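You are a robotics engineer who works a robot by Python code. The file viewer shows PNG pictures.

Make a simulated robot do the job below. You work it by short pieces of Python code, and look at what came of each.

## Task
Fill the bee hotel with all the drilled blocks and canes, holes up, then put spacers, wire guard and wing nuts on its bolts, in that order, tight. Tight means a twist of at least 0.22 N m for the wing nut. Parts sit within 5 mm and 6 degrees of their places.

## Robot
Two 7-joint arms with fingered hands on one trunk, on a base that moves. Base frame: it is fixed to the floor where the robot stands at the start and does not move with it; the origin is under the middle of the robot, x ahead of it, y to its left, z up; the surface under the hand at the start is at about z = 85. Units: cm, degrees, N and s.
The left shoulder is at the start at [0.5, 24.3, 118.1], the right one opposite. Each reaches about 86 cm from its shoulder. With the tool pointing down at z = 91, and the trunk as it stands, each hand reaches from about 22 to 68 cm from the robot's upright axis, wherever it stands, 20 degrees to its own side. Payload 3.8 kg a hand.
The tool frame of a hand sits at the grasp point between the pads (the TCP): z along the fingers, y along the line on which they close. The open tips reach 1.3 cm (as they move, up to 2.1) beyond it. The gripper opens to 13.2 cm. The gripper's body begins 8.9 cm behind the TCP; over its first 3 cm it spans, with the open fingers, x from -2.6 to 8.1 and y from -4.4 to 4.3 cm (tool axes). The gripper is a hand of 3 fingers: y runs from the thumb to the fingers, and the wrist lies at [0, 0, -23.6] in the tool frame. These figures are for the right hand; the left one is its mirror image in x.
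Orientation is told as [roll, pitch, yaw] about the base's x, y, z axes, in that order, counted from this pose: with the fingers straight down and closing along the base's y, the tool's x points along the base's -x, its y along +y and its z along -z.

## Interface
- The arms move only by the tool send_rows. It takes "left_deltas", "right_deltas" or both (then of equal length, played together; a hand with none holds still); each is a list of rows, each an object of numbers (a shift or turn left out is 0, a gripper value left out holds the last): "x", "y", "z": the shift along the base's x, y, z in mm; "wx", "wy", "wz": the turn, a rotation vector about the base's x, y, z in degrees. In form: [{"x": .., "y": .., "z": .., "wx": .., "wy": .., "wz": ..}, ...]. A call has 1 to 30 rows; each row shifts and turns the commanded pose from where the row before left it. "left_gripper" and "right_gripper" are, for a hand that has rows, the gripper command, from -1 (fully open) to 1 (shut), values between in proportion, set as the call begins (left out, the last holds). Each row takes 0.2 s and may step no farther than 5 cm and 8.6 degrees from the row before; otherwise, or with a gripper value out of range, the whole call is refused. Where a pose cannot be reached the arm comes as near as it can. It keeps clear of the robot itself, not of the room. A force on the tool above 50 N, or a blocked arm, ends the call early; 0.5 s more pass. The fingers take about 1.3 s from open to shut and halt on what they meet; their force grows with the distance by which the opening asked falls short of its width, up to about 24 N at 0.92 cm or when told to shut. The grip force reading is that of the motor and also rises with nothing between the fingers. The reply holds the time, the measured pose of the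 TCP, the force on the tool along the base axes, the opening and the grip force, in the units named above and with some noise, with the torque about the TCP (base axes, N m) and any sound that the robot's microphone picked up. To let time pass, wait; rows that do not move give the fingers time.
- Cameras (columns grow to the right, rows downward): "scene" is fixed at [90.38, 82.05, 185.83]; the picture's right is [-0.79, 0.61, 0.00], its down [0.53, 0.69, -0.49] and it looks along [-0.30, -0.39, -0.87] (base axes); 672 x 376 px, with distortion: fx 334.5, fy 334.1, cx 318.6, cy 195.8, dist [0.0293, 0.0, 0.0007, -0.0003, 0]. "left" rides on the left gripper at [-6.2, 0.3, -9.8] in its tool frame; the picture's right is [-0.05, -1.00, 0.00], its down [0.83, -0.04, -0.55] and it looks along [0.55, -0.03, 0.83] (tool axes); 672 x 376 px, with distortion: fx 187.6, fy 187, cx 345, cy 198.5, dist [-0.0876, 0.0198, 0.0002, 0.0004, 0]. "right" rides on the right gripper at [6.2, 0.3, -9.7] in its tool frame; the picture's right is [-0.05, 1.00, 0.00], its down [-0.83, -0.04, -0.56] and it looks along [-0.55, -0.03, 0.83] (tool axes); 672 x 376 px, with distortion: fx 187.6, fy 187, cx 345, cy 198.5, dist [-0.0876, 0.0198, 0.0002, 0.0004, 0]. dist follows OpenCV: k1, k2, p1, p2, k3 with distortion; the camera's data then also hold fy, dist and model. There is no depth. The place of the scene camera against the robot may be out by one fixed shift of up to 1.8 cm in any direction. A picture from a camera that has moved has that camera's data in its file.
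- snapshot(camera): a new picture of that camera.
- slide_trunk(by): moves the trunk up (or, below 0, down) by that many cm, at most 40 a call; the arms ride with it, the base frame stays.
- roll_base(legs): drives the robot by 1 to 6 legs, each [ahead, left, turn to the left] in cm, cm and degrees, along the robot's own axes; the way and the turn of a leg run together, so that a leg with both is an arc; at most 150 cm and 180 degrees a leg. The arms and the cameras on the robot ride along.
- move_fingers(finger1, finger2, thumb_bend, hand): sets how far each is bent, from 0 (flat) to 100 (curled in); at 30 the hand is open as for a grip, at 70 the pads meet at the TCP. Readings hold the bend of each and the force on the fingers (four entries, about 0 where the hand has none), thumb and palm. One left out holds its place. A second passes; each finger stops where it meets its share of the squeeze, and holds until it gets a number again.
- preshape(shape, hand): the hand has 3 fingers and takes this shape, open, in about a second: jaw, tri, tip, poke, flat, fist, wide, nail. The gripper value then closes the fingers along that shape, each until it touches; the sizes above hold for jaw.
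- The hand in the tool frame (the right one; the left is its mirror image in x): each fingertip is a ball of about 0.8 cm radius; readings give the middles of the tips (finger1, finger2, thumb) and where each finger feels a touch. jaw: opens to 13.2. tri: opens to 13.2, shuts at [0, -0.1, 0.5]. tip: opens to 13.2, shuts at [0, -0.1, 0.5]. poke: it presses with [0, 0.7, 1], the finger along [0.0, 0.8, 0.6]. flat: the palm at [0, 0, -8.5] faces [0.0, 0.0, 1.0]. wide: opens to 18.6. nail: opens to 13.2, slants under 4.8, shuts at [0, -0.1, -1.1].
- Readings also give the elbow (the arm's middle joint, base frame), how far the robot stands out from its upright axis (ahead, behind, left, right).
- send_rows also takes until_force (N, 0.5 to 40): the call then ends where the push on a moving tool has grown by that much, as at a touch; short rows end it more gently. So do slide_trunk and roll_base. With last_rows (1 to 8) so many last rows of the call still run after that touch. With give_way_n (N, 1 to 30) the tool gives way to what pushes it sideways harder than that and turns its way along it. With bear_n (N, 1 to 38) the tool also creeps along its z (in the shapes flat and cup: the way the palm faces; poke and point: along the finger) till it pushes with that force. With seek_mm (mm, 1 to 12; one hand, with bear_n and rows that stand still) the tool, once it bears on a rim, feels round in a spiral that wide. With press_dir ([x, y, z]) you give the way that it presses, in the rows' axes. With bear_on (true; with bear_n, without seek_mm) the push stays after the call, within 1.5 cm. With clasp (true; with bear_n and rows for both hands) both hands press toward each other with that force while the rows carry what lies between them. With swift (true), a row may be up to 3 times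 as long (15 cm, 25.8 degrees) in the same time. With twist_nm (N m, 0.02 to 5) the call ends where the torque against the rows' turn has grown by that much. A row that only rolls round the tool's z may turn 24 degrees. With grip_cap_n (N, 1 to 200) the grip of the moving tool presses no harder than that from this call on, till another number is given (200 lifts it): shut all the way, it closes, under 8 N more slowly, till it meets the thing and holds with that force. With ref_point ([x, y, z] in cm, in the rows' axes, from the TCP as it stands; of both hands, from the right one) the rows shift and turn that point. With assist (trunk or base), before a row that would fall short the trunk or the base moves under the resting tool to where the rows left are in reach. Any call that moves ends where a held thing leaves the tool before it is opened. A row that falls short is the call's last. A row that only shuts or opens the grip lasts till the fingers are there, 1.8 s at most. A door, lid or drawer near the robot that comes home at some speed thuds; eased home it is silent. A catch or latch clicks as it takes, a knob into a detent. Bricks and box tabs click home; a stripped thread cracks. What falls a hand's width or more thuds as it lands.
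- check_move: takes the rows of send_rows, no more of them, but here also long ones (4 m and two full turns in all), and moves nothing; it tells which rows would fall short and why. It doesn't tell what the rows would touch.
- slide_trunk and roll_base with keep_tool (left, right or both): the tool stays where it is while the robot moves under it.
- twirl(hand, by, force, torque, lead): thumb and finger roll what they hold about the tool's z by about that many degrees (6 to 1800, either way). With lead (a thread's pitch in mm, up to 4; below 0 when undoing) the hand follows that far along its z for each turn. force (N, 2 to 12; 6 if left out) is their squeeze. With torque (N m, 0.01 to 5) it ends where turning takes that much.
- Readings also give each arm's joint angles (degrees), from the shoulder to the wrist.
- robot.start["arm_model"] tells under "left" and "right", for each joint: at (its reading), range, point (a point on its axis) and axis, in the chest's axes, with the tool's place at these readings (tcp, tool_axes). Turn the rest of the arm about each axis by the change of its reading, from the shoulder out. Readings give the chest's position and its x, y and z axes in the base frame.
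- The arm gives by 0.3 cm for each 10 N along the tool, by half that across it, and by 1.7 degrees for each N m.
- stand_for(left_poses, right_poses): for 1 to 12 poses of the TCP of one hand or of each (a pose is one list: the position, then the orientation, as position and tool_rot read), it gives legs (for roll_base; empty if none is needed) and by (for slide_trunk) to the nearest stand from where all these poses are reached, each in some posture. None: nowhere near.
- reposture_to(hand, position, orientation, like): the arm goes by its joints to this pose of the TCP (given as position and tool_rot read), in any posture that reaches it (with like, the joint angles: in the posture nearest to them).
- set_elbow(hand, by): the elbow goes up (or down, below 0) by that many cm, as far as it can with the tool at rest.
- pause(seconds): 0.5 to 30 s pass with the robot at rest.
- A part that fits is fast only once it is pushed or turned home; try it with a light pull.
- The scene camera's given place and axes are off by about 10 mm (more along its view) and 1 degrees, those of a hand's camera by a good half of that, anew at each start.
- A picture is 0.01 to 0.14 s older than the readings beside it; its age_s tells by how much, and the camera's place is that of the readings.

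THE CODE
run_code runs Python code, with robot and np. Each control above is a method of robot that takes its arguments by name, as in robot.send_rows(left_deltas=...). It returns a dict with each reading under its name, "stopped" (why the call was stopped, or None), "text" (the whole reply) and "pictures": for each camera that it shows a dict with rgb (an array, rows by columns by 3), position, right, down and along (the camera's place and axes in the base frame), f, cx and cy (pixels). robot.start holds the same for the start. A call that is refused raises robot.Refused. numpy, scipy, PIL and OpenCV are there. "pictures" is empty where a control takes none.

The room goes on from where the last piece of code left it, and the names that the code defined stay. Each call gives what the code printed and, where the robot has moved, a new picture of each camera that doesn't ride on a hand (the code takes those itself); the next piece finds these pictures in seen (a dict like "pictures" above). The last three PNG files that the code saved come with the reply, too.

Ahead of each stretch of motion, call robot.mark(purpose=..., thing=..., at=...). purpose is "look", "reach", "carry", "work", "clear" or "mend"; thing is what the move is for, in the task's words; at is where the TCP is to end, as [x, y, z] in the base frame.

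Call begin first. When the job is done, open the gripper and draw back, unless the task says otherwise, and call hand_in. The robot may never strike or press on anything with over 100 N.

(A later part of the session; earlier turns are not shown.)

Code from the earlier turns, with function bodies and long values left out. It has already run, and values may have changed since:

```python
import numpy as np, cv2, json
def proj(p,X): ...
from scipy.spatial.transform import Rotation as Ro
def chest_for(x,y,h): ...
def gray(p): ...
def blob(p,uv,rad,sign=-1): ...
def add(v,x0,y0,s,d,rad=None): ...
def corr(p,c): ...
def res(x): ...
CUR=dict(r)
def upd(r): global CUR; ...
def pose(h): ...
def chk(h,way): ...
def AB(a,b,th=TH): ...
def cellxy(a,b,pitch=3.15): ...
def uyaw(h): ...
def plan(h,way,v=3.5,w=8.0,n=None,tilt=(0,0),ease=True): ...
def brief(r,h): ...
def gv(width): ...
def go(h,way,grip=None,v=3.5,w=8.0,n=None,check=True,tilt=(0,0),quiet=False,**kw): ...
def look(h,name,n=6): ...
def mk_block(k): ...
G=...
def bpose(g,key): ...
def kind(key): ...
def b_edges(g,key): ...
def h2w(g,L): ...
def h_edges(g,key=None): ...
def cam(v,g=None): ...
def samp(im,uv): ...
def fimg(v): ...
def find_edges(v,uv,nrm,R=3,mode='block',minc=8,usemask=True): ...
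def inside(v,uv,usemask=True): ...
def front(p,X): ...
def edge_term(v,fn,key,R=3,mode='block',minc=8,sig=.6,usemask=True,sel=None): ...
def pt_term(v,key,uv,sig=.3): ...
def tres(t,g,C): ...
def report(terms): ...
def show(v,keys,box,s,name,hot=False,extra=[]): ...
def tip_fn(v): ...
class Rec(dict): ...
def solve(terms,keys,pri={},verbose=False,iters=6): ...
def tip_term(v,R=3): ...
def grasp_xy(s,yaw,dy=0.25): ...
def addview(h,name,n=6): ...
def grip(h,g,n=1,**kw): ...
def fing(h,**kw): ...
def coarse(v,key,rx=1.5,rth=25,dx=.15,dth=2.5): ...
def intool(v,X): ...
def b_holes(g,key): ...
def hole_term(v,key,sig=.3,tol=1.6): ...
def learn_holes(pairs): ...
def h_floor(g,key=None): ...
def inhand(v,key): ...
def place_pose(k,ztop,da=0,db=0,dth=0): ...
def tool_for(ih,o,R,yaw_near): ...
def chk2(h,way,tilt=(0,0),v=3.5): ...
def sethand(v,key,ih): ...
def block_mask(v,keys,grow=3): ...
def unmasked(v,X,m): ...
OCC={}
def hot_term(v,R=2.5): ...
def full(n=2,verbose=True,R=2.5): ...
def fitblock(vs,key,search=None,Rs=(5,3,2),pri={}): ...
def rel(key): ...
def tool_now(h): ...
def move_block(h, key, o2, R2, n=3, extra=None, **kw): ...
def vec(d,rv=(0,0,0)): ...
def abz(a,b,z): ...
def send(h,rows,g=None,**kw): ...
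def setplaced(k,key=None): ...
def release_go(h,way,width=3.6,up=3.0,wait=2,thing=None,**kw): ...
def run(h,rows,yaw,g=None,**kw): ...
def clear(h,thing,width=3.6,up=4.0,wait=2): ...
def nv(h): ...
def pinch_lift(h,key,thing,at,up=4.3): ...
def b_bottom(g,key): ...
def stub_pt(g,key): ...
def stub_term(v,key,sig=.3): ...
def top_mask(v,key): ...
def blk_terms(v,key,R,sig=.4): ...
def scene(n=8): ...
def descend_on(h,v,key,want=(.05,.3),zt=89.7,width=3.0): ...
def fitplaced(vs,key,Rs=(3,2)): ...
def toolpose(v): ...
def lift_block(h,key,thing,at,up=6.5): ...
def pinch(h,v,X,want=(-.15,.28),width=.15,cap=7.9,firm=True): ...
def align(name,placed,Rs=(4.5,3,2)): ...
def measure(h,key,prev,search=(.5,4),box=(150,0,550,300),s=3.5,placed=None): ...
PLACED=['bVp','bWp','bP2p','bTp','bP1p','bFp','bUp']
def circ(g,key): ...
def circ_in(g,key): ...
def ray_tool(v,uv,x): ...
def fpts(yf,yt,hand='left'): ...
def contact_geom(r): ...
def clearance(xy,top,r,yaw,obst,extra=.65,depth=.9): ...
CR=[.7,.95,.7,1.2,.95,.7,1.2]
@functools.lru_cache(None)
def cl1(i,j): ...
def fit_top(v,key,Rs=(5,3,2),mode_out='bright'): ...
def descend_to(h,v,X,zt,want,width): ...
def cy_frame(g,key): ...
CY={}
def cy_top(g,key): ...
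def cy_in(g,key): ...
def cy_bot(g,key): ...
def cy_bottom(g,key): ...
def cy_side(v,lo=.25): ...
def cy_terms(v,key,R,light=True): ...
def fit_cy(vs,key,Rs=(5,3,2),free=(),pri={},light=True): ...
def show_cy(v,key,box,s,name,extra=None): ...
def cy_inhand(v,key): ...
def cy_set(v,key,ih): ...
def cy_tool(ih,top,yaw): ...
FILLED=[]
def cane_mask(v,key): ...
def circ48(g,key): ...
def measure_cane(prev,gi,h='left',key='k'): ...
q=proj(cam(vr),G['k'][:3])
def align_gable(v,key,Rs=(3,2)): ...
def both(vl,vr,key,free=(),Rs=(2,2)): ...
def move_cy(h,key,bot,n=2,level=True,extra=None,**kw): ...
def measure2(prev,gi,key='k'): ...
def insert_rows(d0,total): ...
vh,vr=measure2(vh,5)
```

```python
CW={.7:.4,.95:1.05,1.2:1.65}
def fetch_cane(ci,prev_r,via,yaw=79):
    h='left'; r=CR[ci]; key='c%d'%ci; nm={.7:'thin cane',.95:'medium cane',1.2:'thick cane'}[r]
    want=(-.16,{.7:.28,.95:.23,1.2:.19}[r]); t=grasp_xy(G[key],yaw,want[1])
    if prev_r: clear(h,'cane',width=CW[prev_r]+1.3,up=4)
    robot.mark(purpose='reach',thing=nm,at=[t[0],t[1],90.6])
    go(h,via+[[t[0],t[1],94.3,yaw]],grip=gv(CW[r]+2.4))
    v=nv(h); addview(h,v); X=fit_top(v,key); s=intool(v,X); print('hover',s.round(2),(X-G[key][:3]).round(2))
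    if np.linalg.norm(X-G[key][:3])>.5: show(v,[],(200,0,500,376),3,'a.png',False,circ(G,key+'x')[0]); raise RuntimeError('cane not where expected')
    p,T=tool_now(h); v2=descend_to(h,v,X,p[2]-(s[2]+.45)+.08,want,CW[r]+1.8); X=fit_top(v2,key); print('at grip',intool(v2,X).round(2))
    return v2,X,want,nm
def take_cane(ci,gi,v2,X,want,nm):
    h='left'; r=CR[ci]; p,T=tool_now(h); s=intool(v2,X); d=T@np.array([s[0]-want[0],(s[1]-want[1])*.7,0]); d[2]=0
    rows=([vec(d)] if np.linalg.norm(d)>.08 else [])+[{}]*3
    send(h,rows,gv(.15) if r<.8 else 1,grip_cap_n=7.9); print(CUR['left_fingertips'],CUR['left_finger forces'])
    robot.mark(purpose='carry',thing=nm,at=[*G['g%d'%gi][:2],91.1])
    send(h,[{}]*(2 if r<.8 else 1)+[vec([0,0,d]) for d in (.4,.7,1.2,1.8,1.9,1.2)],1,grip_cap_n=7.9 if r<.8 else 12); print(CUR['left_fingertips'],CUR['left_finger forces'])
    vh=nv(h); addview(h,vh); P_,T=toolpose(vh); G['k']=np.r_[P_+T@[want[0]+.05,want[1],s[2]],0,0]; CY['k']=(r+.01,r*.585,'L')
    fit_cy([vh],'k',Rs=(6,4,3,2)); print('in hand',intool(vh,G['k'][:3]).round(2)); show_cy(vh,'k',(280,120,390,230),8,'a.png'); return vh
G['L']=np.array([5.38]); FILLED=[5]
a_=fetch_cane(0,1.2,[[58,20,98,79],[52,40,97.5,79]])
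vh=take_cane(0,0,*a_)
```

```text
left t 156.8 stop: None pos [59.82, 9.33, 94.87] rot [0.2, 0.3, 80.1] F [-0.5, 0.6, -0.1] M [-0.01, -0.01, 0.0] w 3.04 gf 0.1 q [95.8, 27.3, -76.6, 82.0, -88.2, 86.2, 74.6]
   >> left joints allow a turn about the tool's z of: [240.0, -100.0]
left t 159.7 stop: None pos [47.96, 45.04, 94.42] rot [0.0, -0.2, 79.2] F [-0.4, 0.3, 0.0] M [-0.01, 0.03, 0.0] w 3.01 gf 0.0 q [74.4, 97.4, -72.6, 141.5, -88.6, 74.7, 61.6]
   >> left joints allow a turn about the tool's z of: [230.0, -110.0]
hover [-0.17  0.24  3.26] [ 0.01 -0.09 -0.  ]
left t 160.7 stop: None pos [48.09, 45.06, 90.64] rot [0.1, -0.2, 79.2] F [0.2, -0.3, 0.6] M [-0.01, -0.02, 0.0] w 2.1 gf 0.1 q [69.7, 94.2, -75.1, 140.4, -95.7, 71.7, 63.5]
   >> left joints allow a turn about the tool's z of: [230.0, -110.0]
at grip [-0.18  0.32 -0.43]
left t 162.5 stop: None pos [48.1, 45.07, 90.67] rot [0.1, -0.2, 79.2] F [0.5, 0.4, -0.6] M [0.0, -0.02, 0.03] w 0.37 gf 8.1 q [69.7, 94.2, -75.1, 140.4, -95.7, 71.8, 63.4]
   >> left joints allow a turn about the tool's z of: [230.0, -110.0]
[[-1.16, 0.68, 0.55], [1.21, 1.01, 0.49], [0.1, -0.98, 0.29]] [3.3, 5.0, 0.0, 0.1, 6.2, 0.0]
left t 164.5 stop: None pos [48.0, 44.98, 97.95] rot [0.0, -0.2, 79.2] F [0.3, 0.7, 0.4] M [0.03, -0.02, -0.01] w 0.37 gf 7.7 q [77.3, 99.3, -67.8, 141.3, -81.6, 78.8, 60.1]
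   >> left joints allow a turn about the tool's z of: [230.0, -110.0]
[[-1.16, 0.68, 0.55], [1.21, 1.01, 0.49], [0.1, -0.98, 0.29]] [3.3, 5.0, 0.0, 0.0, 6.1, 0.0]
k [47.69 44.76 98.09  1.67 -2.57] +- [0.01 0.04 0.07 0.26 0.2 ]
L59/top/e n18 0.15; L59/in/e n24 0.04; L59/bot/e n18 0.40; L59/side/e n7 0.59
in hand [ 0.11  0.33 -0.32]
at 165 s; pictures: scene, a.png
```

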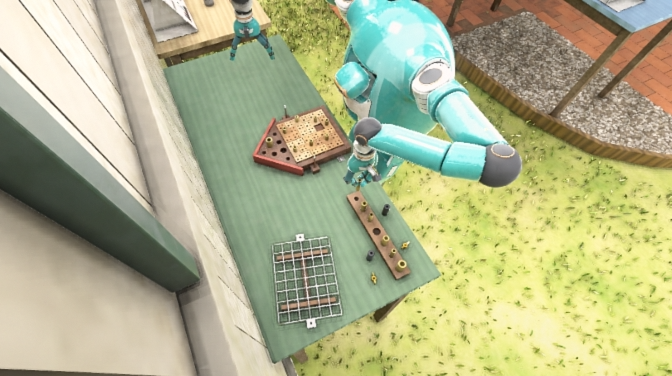

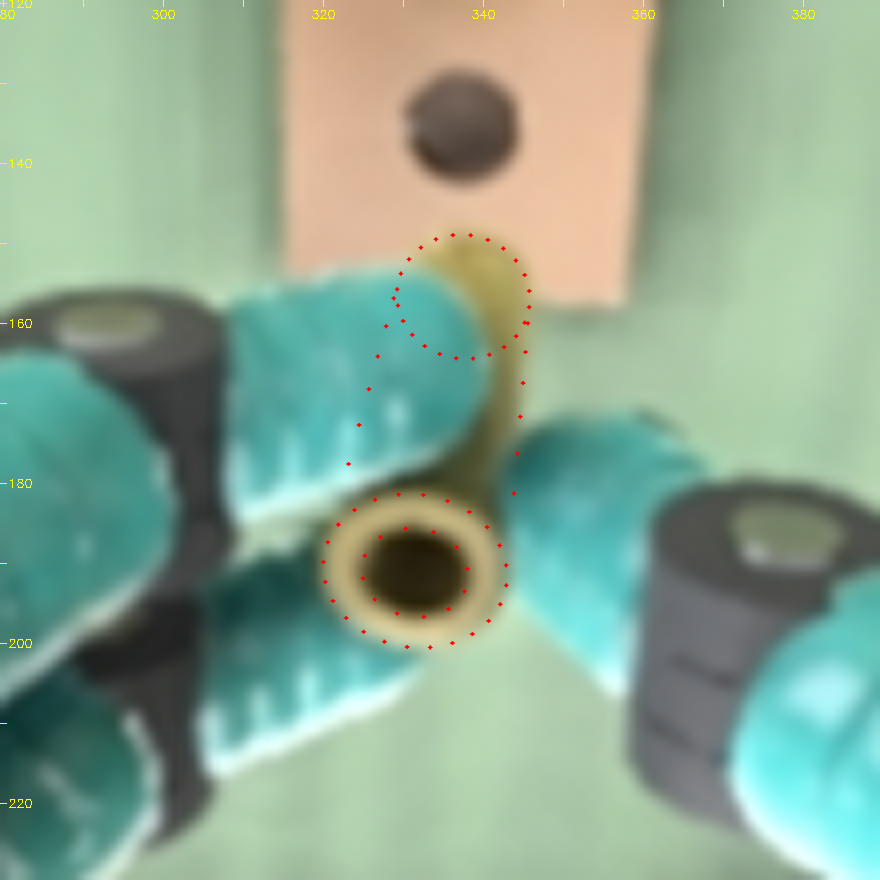

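```python
ZT=[-.47]
def fit_cy(vs,key,Rs=(5,3,2),free=(),pri=None,light=True):
    for R in Rs:
        P_,T=toolpose(vs[0]); s=intool(vs[0],G[key][:3]); z=(P_+T@[s[0],s[1],ZT[0]])[2]
        pr={key:(np.r_[G[key][:2],z,G[key][3:]],np.array([5,5,.015,30,30]))}
        tt=[t for v in vs for t in cy_terms(v,key,R,light)]; solve(tt,[key]+list(free),pr,verbose=(R==Rs[-1]))
    report(tt); return tt
CY['k']=(.70,.395,'L'); fit_cy([vh],'k'); print(intool(vh,G['k'][:3]))
def carry_cane(vh,gi,yaw,via):
    w_,tl=cy_tool(cy_inhand(vh,'k'),[*G['g%d'%gi][:2],88.4+G['L'][0]+.55],yaw); print(np.round(w_,2),np.round(tl,1))
    go('left',via+[[w_[0],w_[1]+.3,w_[2]+3.3,yaw],w_],tilt=tl); return measure2(vh,gi)
vh,vr=carry_cane(vh,0,40,[[53,36,99,65]])
```

```text
k [47.72 44.85 98.24  1.28 -2.49] +- [0.01 0.01 0.01 0.2  0.18]
L59/top/e n18 0.16; L59/in/e n24 0.14; L59/bot/e n18 0.40; L59/side/e n7 0.60
[ 0.01689114  0.31818771 -0.47279217]
[57.93 17.96 93.84 40.  ] [0.7 2.7]
left t 167.2 stop: None pos [58.05, 18.04, 93.64] rot [2.4, 1.6, 39.7] F [0.2, -0.1, -0.1] M [0.0, -0.03, -0.01] w 0.41 gf 7.6 q [89.9, 40.9, -74.9, 98.1, -88.1, 87.5, 35.6]
   >> left joints allow a turn about the tool's z of: [200.0, -140.0]
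k [57.68 18.21 94.05 -0.18  0.1 ] +- [0.01 0.01 0.01 0.16 0.17]
L60/top/e n19 0.43; L60/in/e n24 0.12; L60/bot/e n19 0.26; L60/side/e n8 0.22
vL60 [ 0.03 -0.08  0.07  0.07  0.04 -0.02] +- [0.08 0.08 0.07 0.03 0.03 0.03]
L60/g1/e n7 0.14; L60/g4/e n48 0.14; L60/g6/e n48 0.15; L60/bVp/p n10 0.15; L60/bWp/p n28 0.22; L60/bTp/p n34 0.11; L60/bP1p/p n32 0.13; L60/bFp/p n6 0.16; L60/bUp/p n14 0.09
k [57.71 18.13 94.08 -0.21  0.1 ] +- [0.01 0.01 0.01 0.16 0.17]
L60/top/e n19 0.43; L60/in/e n24 0.12; L60/bot/e n19 0.26; L60/side/e n8 0.22
in hand [-0.    0.33 -0.47] | bottom - hole [-0.03 -0.08  0.32] tilt [-0.2  0.1]
at 167 s; pictures: scene, a.png, c.png
```

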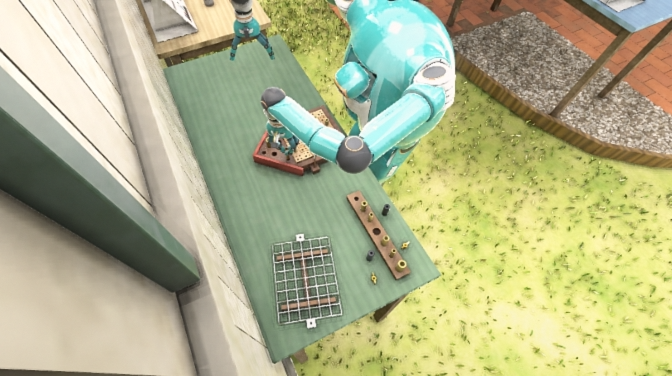

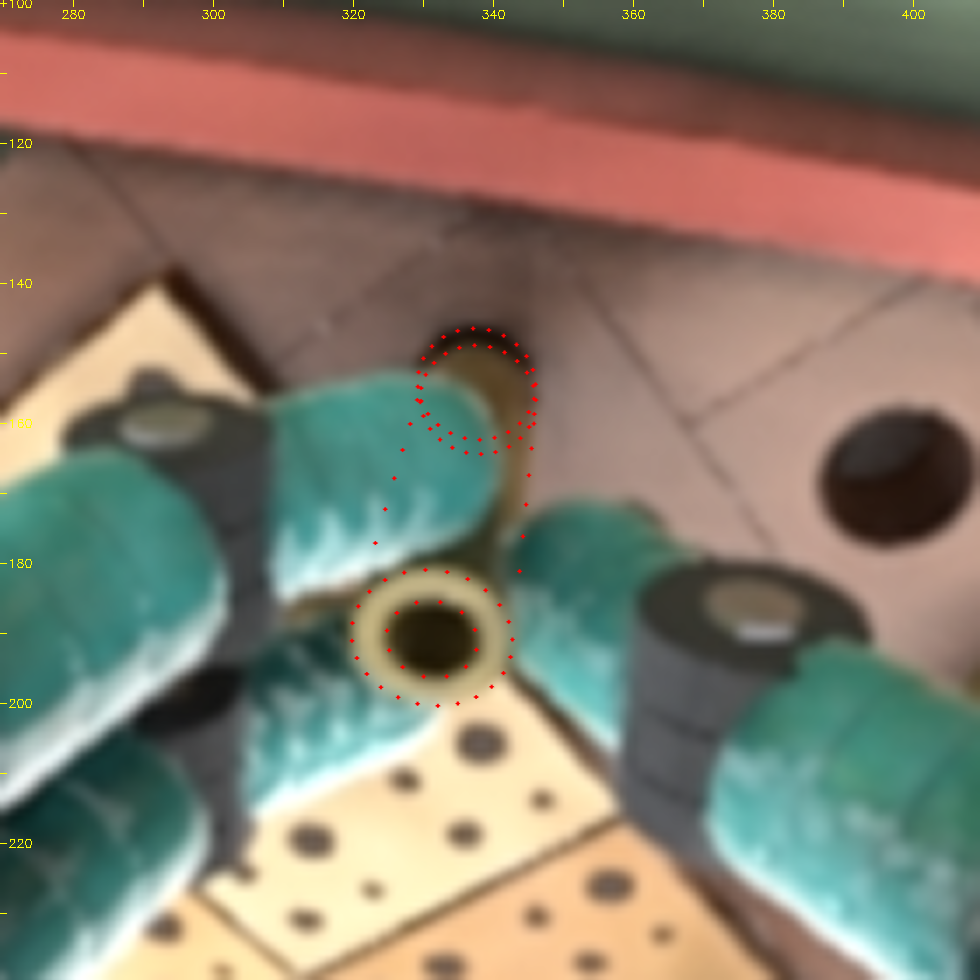

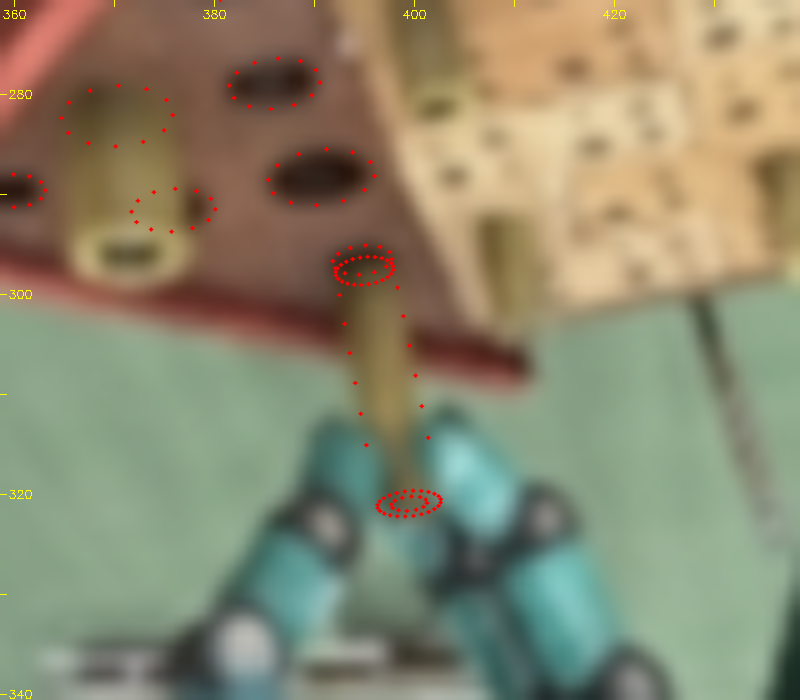

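```python
def insert_cane(vh,gi,gain=.85):
    off=cy_bottom(G,'k')-G['g%d'%gi][:3]; ih=cy_inhand(vh,'k')
    send('left',insert_rows(-off[:2]*gain,off[2]+2.2+.25),until_force=3)
    v=nv('left'); addview('left',v); cy_set(v,'k',ih); z=G['k'][2]; print('cane top by the tool pose %.2f'%z)
    show_cy(v,'k',(270,100,410,240),7,'a.png',circ48(G,'g%d'%gi)[0][::2]); return v
insert_cane(vh,0)
```

```text
left t 169.5 stop: None pos [58.06, 18.07, 91.12] rot [2.4, 1.6, 39.8] F [-0.2, 0.4, 1.7] M [0.0, -0.02, 0.02] w 0.39 gf 8.1 q [87.7, 40.0, -76.4, 97.5, -90.5, 85.4, 35.4]
   >> left joints allow a turn about the tool's z of: [200.0, -130.0]
cane top by the tool pose 91.51
at 169 s; pictures: scene, a.png
```

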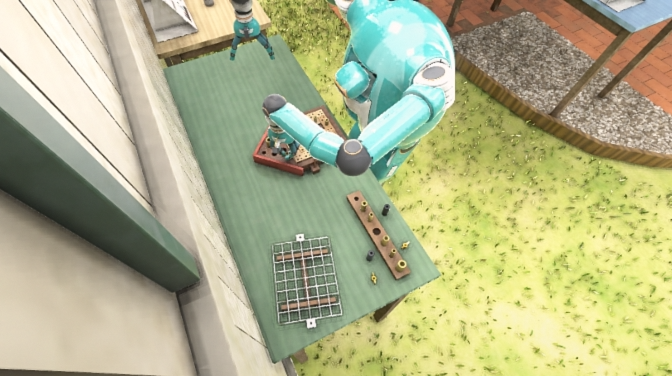

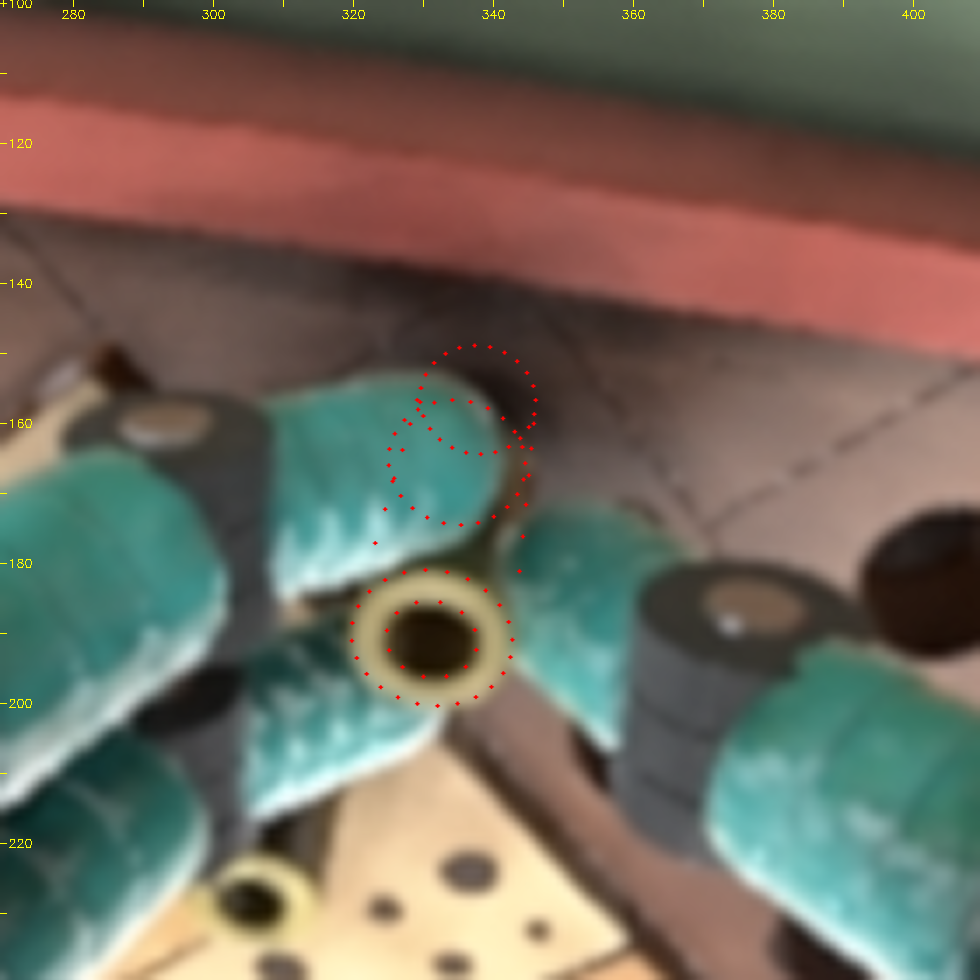

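```python
RIN={.7:.395,.95:.54,1.2:.69}
def take_cane(ci,gi,v2,X,want,nm):
    h='left'; r=CR[ci]; p,T=tool_now(h); s=intool(v2,X); d=T@np.array([s[0]-want[0],(s[1]-want[1])*.7,0]); d[2]=0
    rows=([vec(d)] if np.linalg.norm(d)>.08 else [])+[{}]*3
    send(h,rows,gv(.15) if r<.8 else 1,grip_cap_n=7.9); print(CUR['left_fingertips'],CUR['left_finger forces'])
    robot.mark(purpose='carry',thing=nm,at=[*G['g%d'%gi][:2],91.1])
    send(h,[{}]*(2 if r<.8 else 1)+[vec([0,0,d]) for d in (.4,.7,1.2,1.8,1.9,1.2)],1,grip_cap_n=7.9 if r<.8 else 11); print(CUR['left_fingertips'],CUR['left_finger forces'])
    assert CUR['left_finger forces'][4]>3
    vh=nv(h); addview(h,vh); P_,T=toolpose(vh); ZT[0]=s[2]-.04; G['k']=np.r_[P_+T@[want[0]+.08,want[1],ZT[0]],0,0]; CY['k']=(r+.005,RIN[r],'L')
    fit_cy([vh],'k',Rs=(6,4,3,2)); print('in hand',intool(vh,G['k'][:3]).round(2)); show_cy(vh,'k',(280,120,390,230),6,'b.png')
    assert np.hypot(*G['k'][3:])<8
    return vh
FILLED=[5,0]
a_=fetch_cane(1,.7,[[56,26,98,52],[51,43,97.5,75]])
vh=take_cane(1,2,*a_)
vh,vr=carry_cane(vh,2,30,[[54,40,99,65],[57,20,99.3,38]])
```

```text
left t 171.5 stop: None pos [57.91, 18.11, 95.1] rot [2.4, 1.6, 39.7] F [0.1, -0.3, 0.2] M [-0.02, 0.01, 0.01] w 1.8 gf 0.1 q [90.8, 41.5, -74.0, 98.6, -87.0, 88.6, 35.8]
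   >> left joints allow a turn about the tool's z of: [200.0, -140.0]
left t 173.9 stop: None pos [48.86, 49.43, 94.17] rot [0.0, 0.3, 78.8] F [-0.2, 0.0, -0.3] M [-0.02, 0.0, 0.01] w 3.42 gf 0.1 q [69.0, 104.7, -71.2, 137.8, -86.7, 71.0, 49.6]
   >> left joints allow a turn about the tool's z of: [220.0, -120.0]
hover [-0.22  0.38  3.12] [-0.04 -0.18 -0.  ]
left t 175.1 stop: None pos [48.88, 49.53, 90.81] rot [0.1, 0.3, 79.3] F [0.4, -0.6, -0.5] M [-0.01, 0.0, -0.01] w 2.93 gf 0.0 q [64.7, 101.9, -73.5, 137.1, -93.0, 67.4, 52.1]
   >> left joints allow a turn about the tool's z of: [220.0, -120.0]
at grip [-0.05  0.26 -0.27]
left t 176.4 stop: None pos [48.71, 49.4, 90.65] rot [0.1, 0.3, 79.3] F [0.3, 0.2, 0.6] M [0.02, -0.01, 0.02] w 1.1 gf 5.7 q [64.7, 101.9, -73.5, 137.3, -93.1, 67.5, 52.4]
   >> left joints allow a turn about the tool's z of: [220.0, -120.0]
[[-1.17, 1.32, 0.63], [1.18, 1.15, 0.5], [-0.05, -1.43, 0.39]] [2.2, 1.7, 0.0, 0.0, 3.7, 0.0]
left t 178.2 stop: None pos [48.69, 49.28, 98.07] rot [0.0, 0.3, 79.3] F [0.7, 0.3, -1.4] M [-0.03, -0.01, -0.03] w 0.92 gf 10.9 q [71.5, 107.4, -66.2, 138.2, -79.9, 75.5, 48.4]
   >> left joints allow a turn about the tool's z of: [220.0, -120.0]
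[[-1.17, 1.32, 0.63], [1.13, 1.11, 0.48], [0.04, -1.3, 0.43]] [7.2, 5.4, 0.0, 0.1, 9.1, 0.0]
k [48.64 49.31 98.25 -1.14 -1.03] +- [0.01 0.01 0.01 0.17 0.15]
L65/top/e n19 0.14; L65/in/e n24 0.60; L65/bot/e n21 0.18; L65/side/e n9 0.03
in hand [-0.15  0.22 -0.32]
[56.15  9.68 94.   30.  ] [1.3 0.2]
left t 181.4 stop: None pos [56.09, 9.75, 93.93] rot [1.2, -0.4, 29.8] F [-0.5, -0.5, -0.6] M [0.02, 0.03, 0.01] w 0.94 gf 11.2 q [94.6, 27.4, -76.3, 89.6, -89.9, 87.7, 31.5]
   >> left joints allow a turn about the tool's z of: [200.0, -140.0]
k [56.05  9.92 94.22  0.3  -0.3 ] +- [0.01 0.01 0.01 0.17 0.17]
L66/top/e n17 0.26; L66/in/e n24 0.51; L66/bot/e n22 0.32; L66/side/e n11 0.36
vL66 [ 0.03 -0.05 -0.   -0.04 -0.02  0.08] +- [0.08 0.07 0.06 0.02 0.03 0.02]
L66/g1/e n48 0.14; L66/g2/e n4 0.26; L66/g3/e n14 0.56; L66/g4/e n48 0.15; L66/g6/e n48 0.31; L66/bWp/p n20 0.15; L66/bP2p/p n22 0.25; L66/bTp/p n24 0.22; L66/bP1p/p n14 0.26; L66/bFp/p n24 0.13; L66/bUp/p n20 0.11
k [56.02  9.93 94.14  0.25 -0.31] +- [0.01 0.01 0.01 0.17 0.17]
L66/top/e n17 0.24; L66/in/e n24 0.51; L66/bot/e n22 0.32; L66/side/e n11 0.36
in hand [-0.15  0.19 -0.32] | bottom - hole [-0.12  0.01  0.38] tilt [ 0.3 -0.3]
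at 181 s; pictures: scene, b.png, a.png, c.png
```

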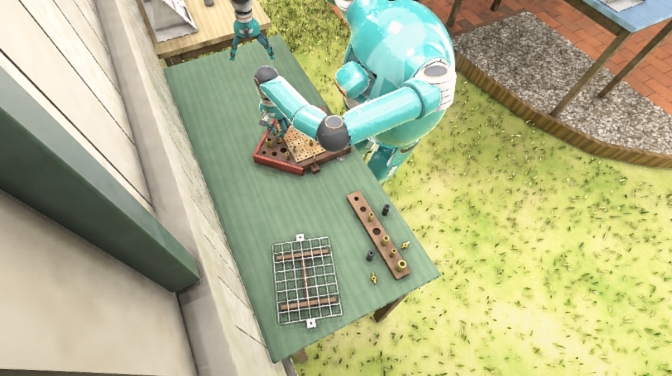

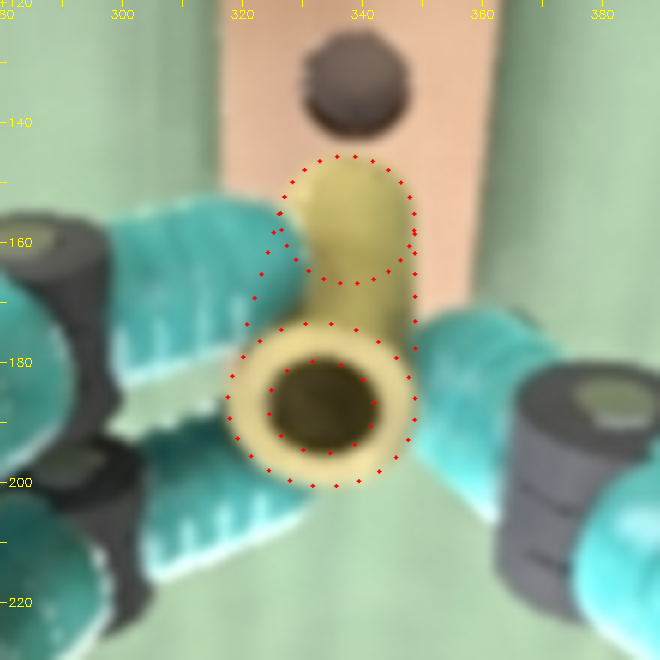

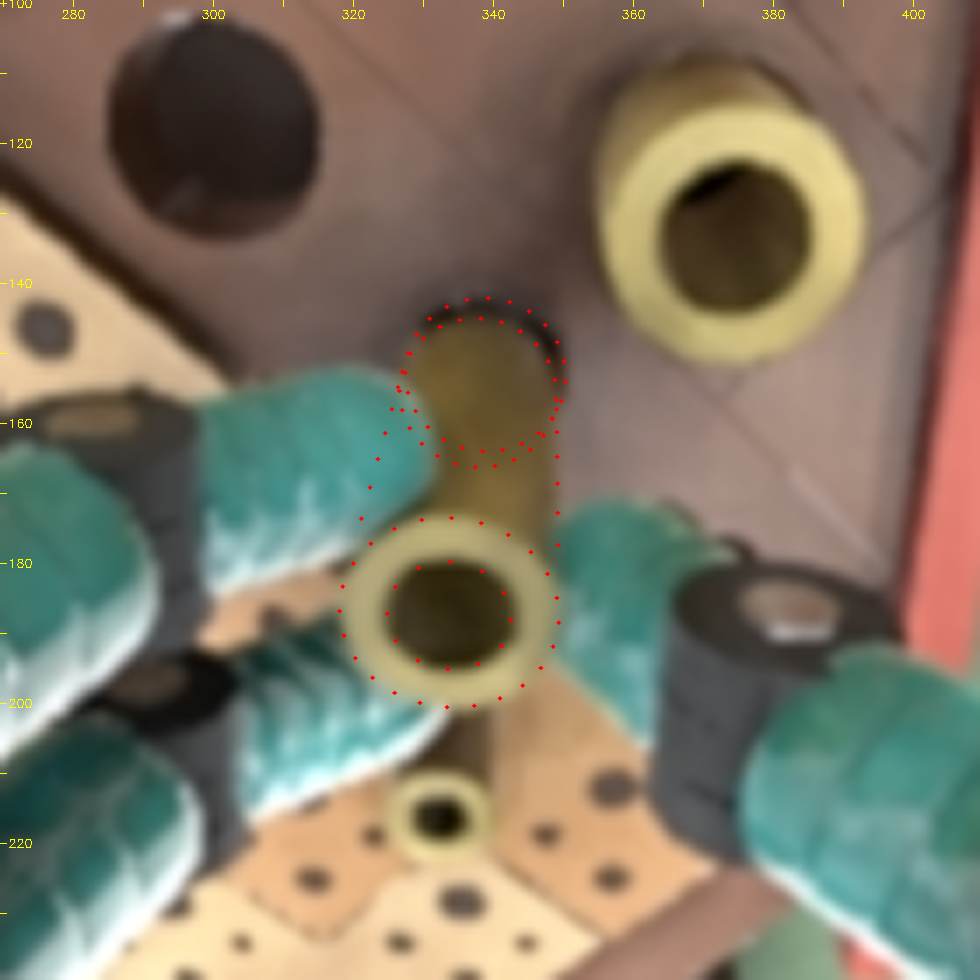

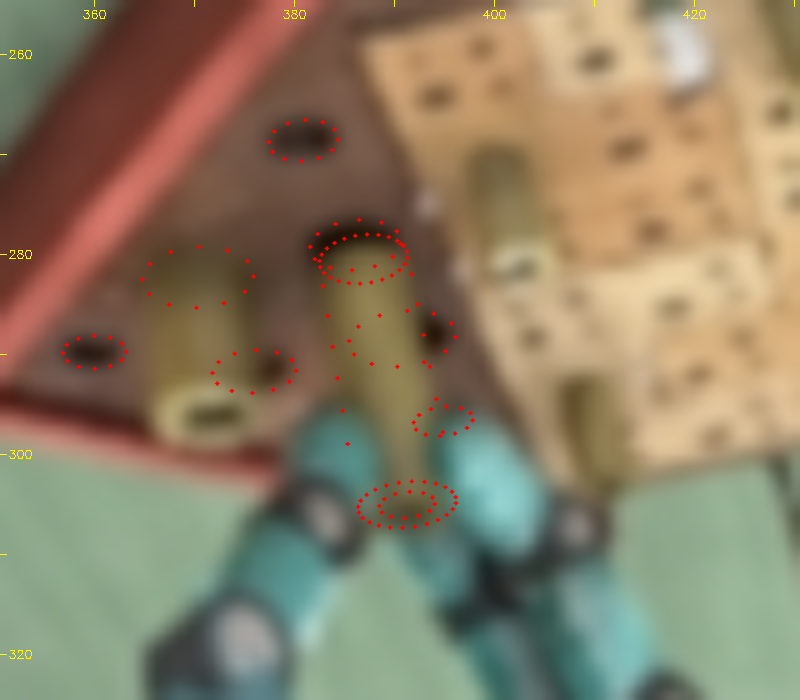

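```python
ZT[0]=-.43; RIN[.95]=.565; CY['k']=(.955,.565,'L'); fit_cy([vh],'k',Rs=(2,2)); print((cy_bottom(G,'k')-G['g2'][:3]).round(2))
insert_cane(vh,2)
```

```text
k [56.08  9.95 94.25  0.3   0.05] +- [0.01 0.01 0.01 0.16 0.16]
k [56.08  9.95 94.25  0.28  0.06] +- [0.01 0.01 0.01 0.16 0.16]
L66/top/e n18 0.26; L66/in/e n24 0.12; L66/bot/e n22 0.31; L66/side/e n11 0.46
[-0.09  0.03  0.49]
left t 183.2 stop: stopped in row 7 (left hand): the force on the tool changed by as much as was asked; the commanded pose now lies on the row's line, as far along as the tool got pos [56.18, 9.82, 92.64] rot [1.2, -0.4, 29.8] F [0.5, -0.3, -0.8] M [0.0, 0.01, -0.01] w 1.0 gf 11.0 q [93.5, 26.9, -77.1, 89.1, -91.0, 86.6, 31.2]
   >> left joints allow a turn about the tool's z of: [200.0, -140.0]
   >> stopped in row 7 (left hand): the force on the tool changed by as much as was asked; the commanded pose now lies on the row's line, as far along as the tool got
cane top by the tool pose 92.99
at 183 s; pictures: scene, a.png
```

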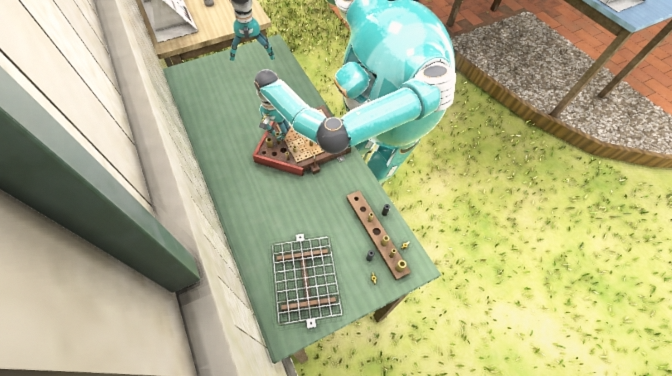

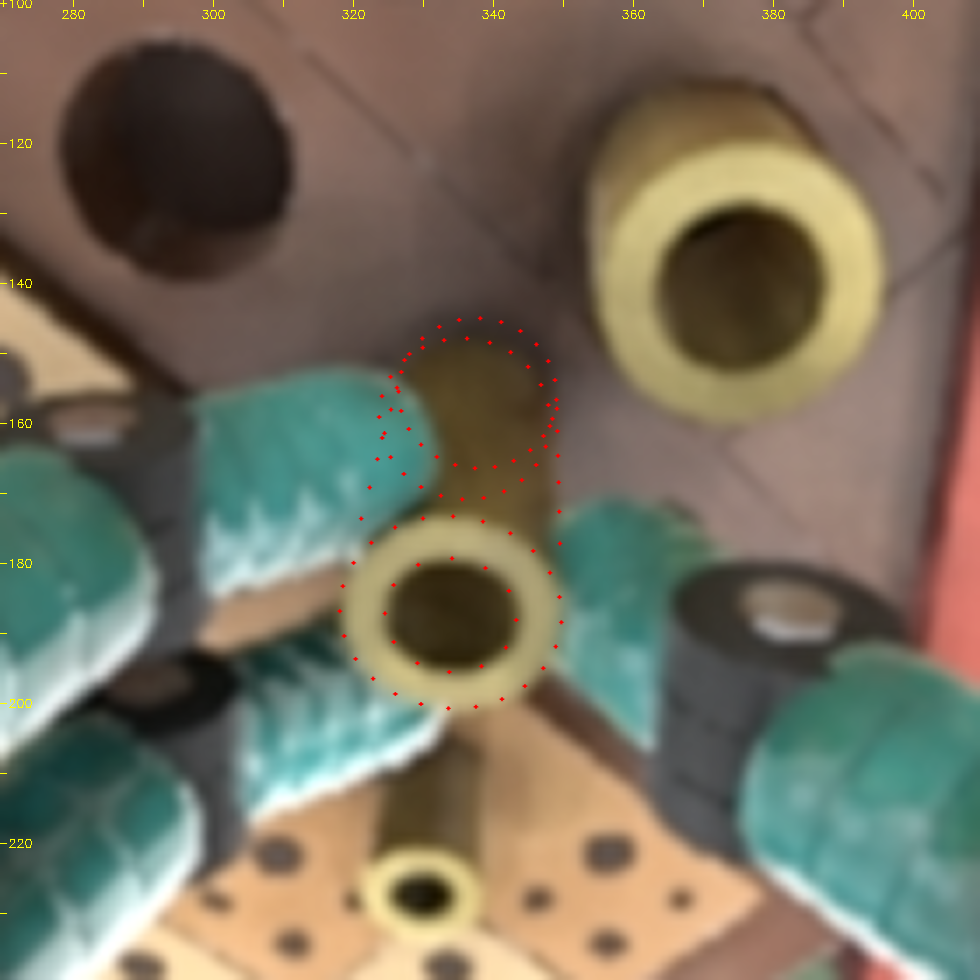

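```python
ih=cy_inhand(vh,'k') if False else None
send('left',[vec([0,0,-.42])]*4,until_force=4)
print(CUR['left_position'][2]+.43)
```

```text
left t 184.9 stop: stopped in row 4 (left hand): the force on the tool changed by as much as was asked; the commanded pose now lies on the row's line, as far along as the tool got pos [56.2, 9.84, 91.26] rot [1.2, -0.4, 29.8] F [0.4, 0.1, 0.8] M [0.01, 0.0, -0.02] w 1.03 gf 11.0 q [92.3, 26.4, -78.1, 88.7, -92.3, 85.5, 31.1]
   >> left joints allow a turn about the tool's z of: [200.0, -140.0]
   >> stopped in row 4 (left hand): the force on the tool changed by as much as was asked; the commanded pose now lies on the row's line, as far along as the tool got
91.69000000000001
at 185 s; pictures: scene
```

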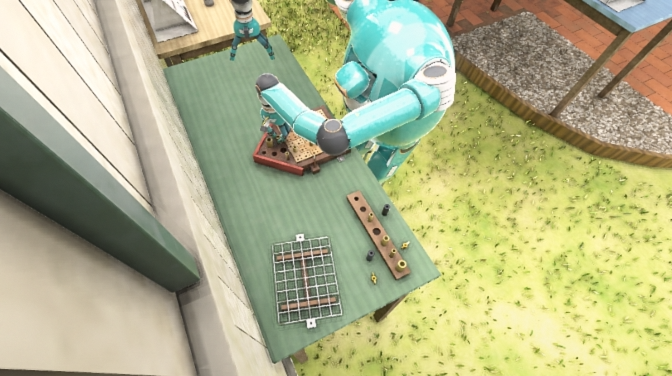

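```python
RIN[1.2]=.70
def fit_cy(vs,key,Rs=(5,3,2),free=(),pri=None,light=True,zs=.05):
    for R in Rs:
        P_,T=toolpose(vs[0]); s=intool(vs[0],G[key][:3]); z=(P_+T@[s[0],s[1],ZT[0]])[2]
        pr={key:(np.r_[G[key][:2],z,G[key][3:]],np.array([5,5,zs,30,30]))}
        tt=[t for v in vs for t in cy_terms(v,key,R,light)]; solve(tt,[key]+list(free),pr,verbose=(R==Rs[-1]))
    report(tt); return tt
def insert_cane(vh,gi,gain=.85):
    off=cy_bottom(G,'k')-G['g%d'%gi][:3]; ih=cy_inhand(vh,'k')
    send('left',insert_rows(-off[:2]*gain,off[2]+2.2+.28),until_force=4)
    v=nv('left'); addview('left',v); cy_set(v,'k',ih); z=G['k'][2]; print('cane top by the tool pose %.2f'%z)
    show_cy(v,'k',(270,100,410,240),7,'a.png',circ48(G,'g%d'%gi)[0][::2]); return v
FILLED=[5,0,2]
a_=fetch_cane(6,.95,[[56,24,98.5,45],[53.5,62,97.5,76]])
vh=take_cane(6,1,*a_)
vh,vr=carry_cane(vh,1,90,[[55.5,60,99.3,80],[57.5,24,99.5,88]])
```

```text
left t 187.2 stop: None pos [56.3, 9.77, 95.09] rot [1.2, -0.4, 29.8] F [-0.4, 0.1, 0.3] M [0.01, 0.0, -0.01] w 2.49 gf 0.1 q [95.5, 27.7, -75.5, 89.3, -89.0, 88.6, 31.1]
   >> left joints allow a turn about the tool's z of: [200.0, -140.0]
left t 191.2 stop: None pos [53.15, 71.72, 94.35] rot [0.1, -0.1, 78.7] F [-0.4, 0.6, 0.0] M [0.01, 0.03, 0.02] w 4.2 gf 0.0 q [60.7, 118.6, -78.9, 105.8, -71.2, 63.3, -1.8]
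   >> left joints allow a turn about the tool's z of: [170.0, -170.0]
hover [-0.07  0.22  3.22] [ 0.01 -0.04 -0.  ]
left t 192.4 stop: None pos [53.16, 71.56, 90.84] rot [0.0, -0.4, 78.7] F [-0.4, -0.4, 0.1] M [0.01, 0.0, 0.03] w 3.37 gf 0.0 q [57.8, 115.7, -81.0, 105.7, -73.5, 57.9, -0.3]
   >> left joints allow a turn about the tool's z of: [170.0, -170.0]
at grip [-0.21  0.25 -0.37]
left t 193.9 stop: None pos [53.15, 71.55, 90.83] rot [0.0, -0.4, 78.7] F [0.5, 1.3, 0.6] M [0.01, 0.04, 0.01] w 1.57 gf 8.4 q [57.8, 115.7, -81.0, 105.7, -73.4, 57.9, -0.3]
   >> left joints allow a turn about the tool's z of: [170.0, -170.0]
[[-1.18, 1.66, 0.56], [1.19, 1.59, 0.51], [-0.01, -1.52, 0.43]] [3.0, 3.6, 0.0, 0.0, 6.6, 0.1]
left t 195.7 stop: None pos [52.96, 71.59, 97.93] rot [-0.1, -0.4, 78.7] F [0.0, 0.4, -0.7] M [0.0, -0.04, 0.02] w 1.49 gf 11.8 q [67.1, 120.6, -79.4, 106.1, -70.8, 69.7, -1.7]
   >> left joints allow a turn about the tool's z of: [170.0, -170.0]
[[-1.18, 1.66, 0.56], [1.21, 1.49, 0.44], [-0.01, -1.52, 0.43]] [4.8, 4.9, 0.0, 0.0, 9.3, 0.0]
k [52.81 71.63 98.39 -1.48 -0.61] +- [0.01 0.02 0.03 0.18 0.14]
L71/top/e n20 0.28; L71/in/e n24 0.30; L71/bot/e n21 0.14; L71/side/e n12 0.16
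in hand [-0.28  0.26 -0.48]
[57.2  13.81 93.84 90.  ] [1.5 0.9]
left t 200.0 stop: None pos [57.22, 13.72, 93.91] rot [1.1, -1.2, 90.2] F [0.1, 0.1, -0.3] M [0.05, -0.02, 0.02] w 1.48 gf 11.0 q [92.7, 34.1, -75.9, 94.2, -89.0, 87.5, 89.6]
   >> left joints allow a turn about the tool's z of: [260.0, -80.0]
k [57.06 13.75 94.37 -0.52 -0.22] +- [0.01 0.02 0.03 0.18 0.14]
L72/top/e n20 0.52; L72/in/e n24 0.24; L72/bot/e n21 0.13; L72/side/e n13 0.11
vL72 [-0.04 -0.1   0.07 -0.13 -0.05  0.02] +- [0.08 0.06 0.05 0.02 0.02 0.02]
L72/g1/e n20 0.10; L72/g3/e n25 0.15; L72/g4/e n48 0.11; L72/g6/e n25 0.29; L72/bVp/p n30 0.23; L72/bWp/p n30 0.38; L72/bP2p/p n10 0.73; L72/bTp/p n10 0.10; L72/bP1p/p n6 0.32; L72/bFp/p n32 0.27; L72/bUp/p n30 0.13
k [56.94 13.78 94.32 -0.48 -0.27] +- [0.01 0.02 0.03 0.18 0.14]
L72/top/e n20 0.55; L72/in/e n24 0.24; L72/bot/e n21 0.13; L72/side/e n13 0.10
in hand [-0.28  0.24 -0.47] | bottom - hole [ 0.02 -0.35  0.54] tilt [-0.5 -0.3]
at 200 s; pictures: scene, b.png, a.png, c.png
```

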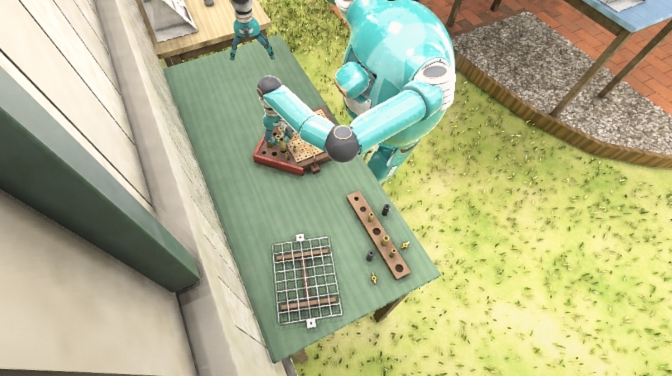

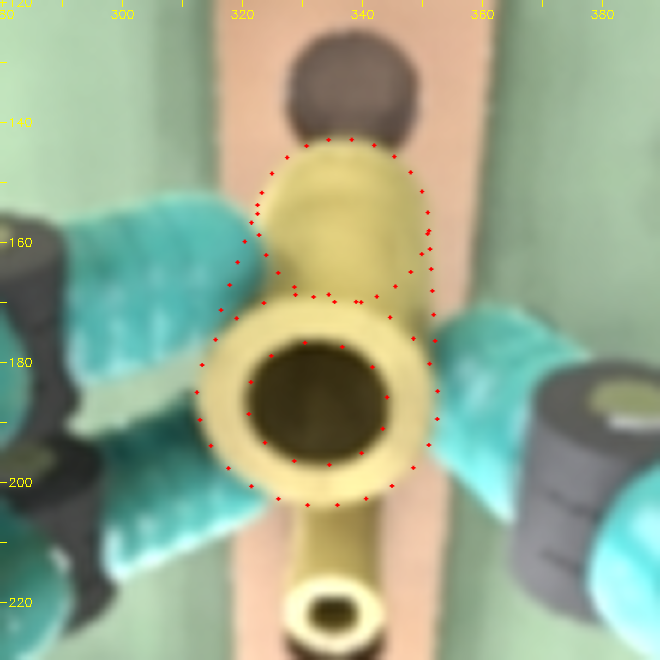

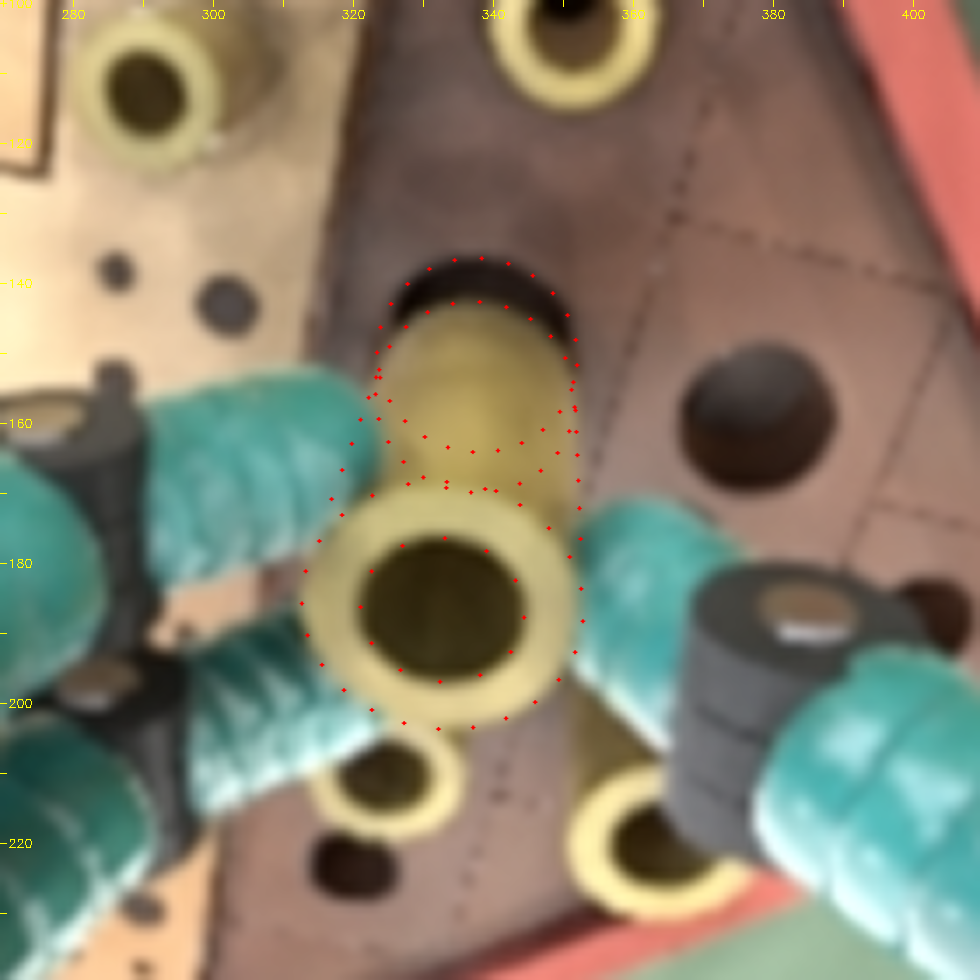

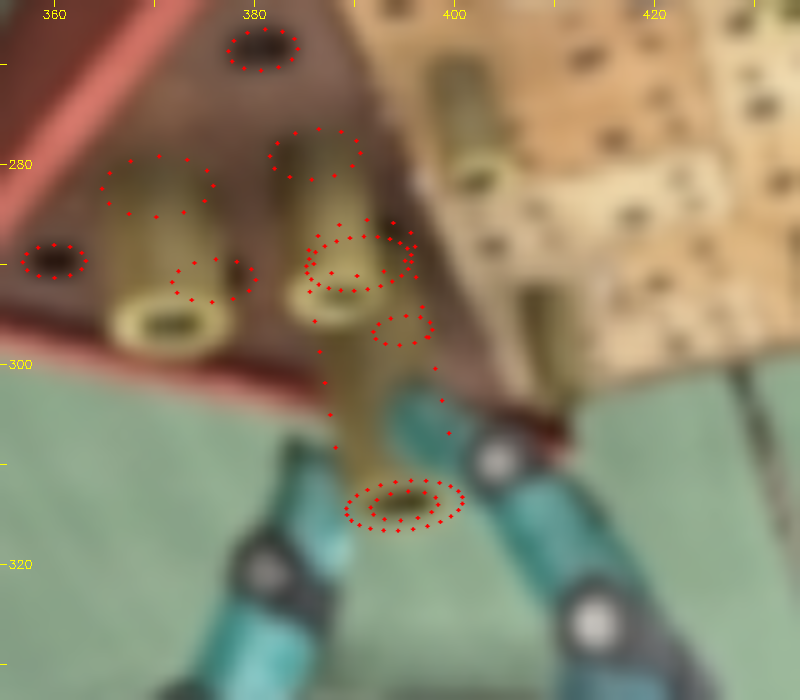

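```python
def finish_cane(vh,gi):
    for i in range(3):
        off=cy_bottom(G,'k')-G['g%d'%gi][:3]
        if np.hypot(*off[:2])<.15 and np.hypot(*G['k'][3:])<1.5: return insert_cane(vh,gi)
        move_cy('left','k',G['g%d'%gi][:3]+[off[0]*.1,off[1]*.1,min(.28,max(off[2],.2))]); vh=measure_cane(vh,gi)
    print('not inserted')
finish_cane(vh,1)
```

```text
left t 200.8 stop: None pos [57.2, 14.14, 93.69] rot [1.1, -1.2, 90.2] F [-0.4, 0.1, 0.2] M [0.04, -0.01, 0.01] w 1.5 gf 11.5 q [92.3, 34.6, -76.0, 94.9, -89.3, 87.3, 89.7]
   >> left joints allow a turn about the tool's z of: [260.0, -80.0]
k [57.17 14.12 94.08  0.15  0.43] +- [0.01 0.02 0.03 0.18 0.15]
L74/top/e n21 0.47; L74/in/e n24 0.26; L74/bot/e n20 0.17; L74/side/e n12 0.17
vL74 [ 0.03 -0.05 -0.07 -0.23 -0.01  0.01] +- [0.08 0.07 0.05 0.02 0.03 0.02]
L74/g3/e n15 0.12; L74/g4/e n42 0.13; L74/g6/e n16 0.18; L74/bVp/p n28 0.27; L74/bWp/p n28 0.43; L74/bP2p/p n12 0.57; L74/bTp/p n8 0.12; L74/bP1p/p n8 0.44; L74/bFp/p n32 0.30; L74/bUp/p n28 0.19
k [56.95 14.1  94.07  0.12  0.34] +- [0.01 0.02 0.03 0.18 0.15]
L74/top/e n21 0.47; L74/in/e n24 0.26; L74/bot/e n20 0.17; L74/side/e n12 0.17
in hand [-0.25  0.22 -0.47] | bottom - hole [-0.03  0.04  0.29] tilt [0.1 0.3]
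left t 203.4 stop: stopped in row 9 (left hand): the force on the tool changed by as much as was asked; the commanded pose now lies on the row's line, as far along as the tool got pos [57.27, 14.06, 91.23] rot [1.1, -1.2, 90.2] F [0.4, 0.5, 2.3] M [0.03, 0.0, 0.01] w 1.54 gf 10.7 q [90.3, 33.6, -77.5, 94.0, -91.5, 85.4, 89.3]
   >> left joints allow a turn about the tool's z of: [260.0, -80.0]
   >> stopped in row 9 (left hand): the force on the tool changed by as much as was asked; the commanded pose now lies on the row's line, as far along as the tool got
cane top by the tool pose 91.67
at 203 s; pictures: scene, a.png
```

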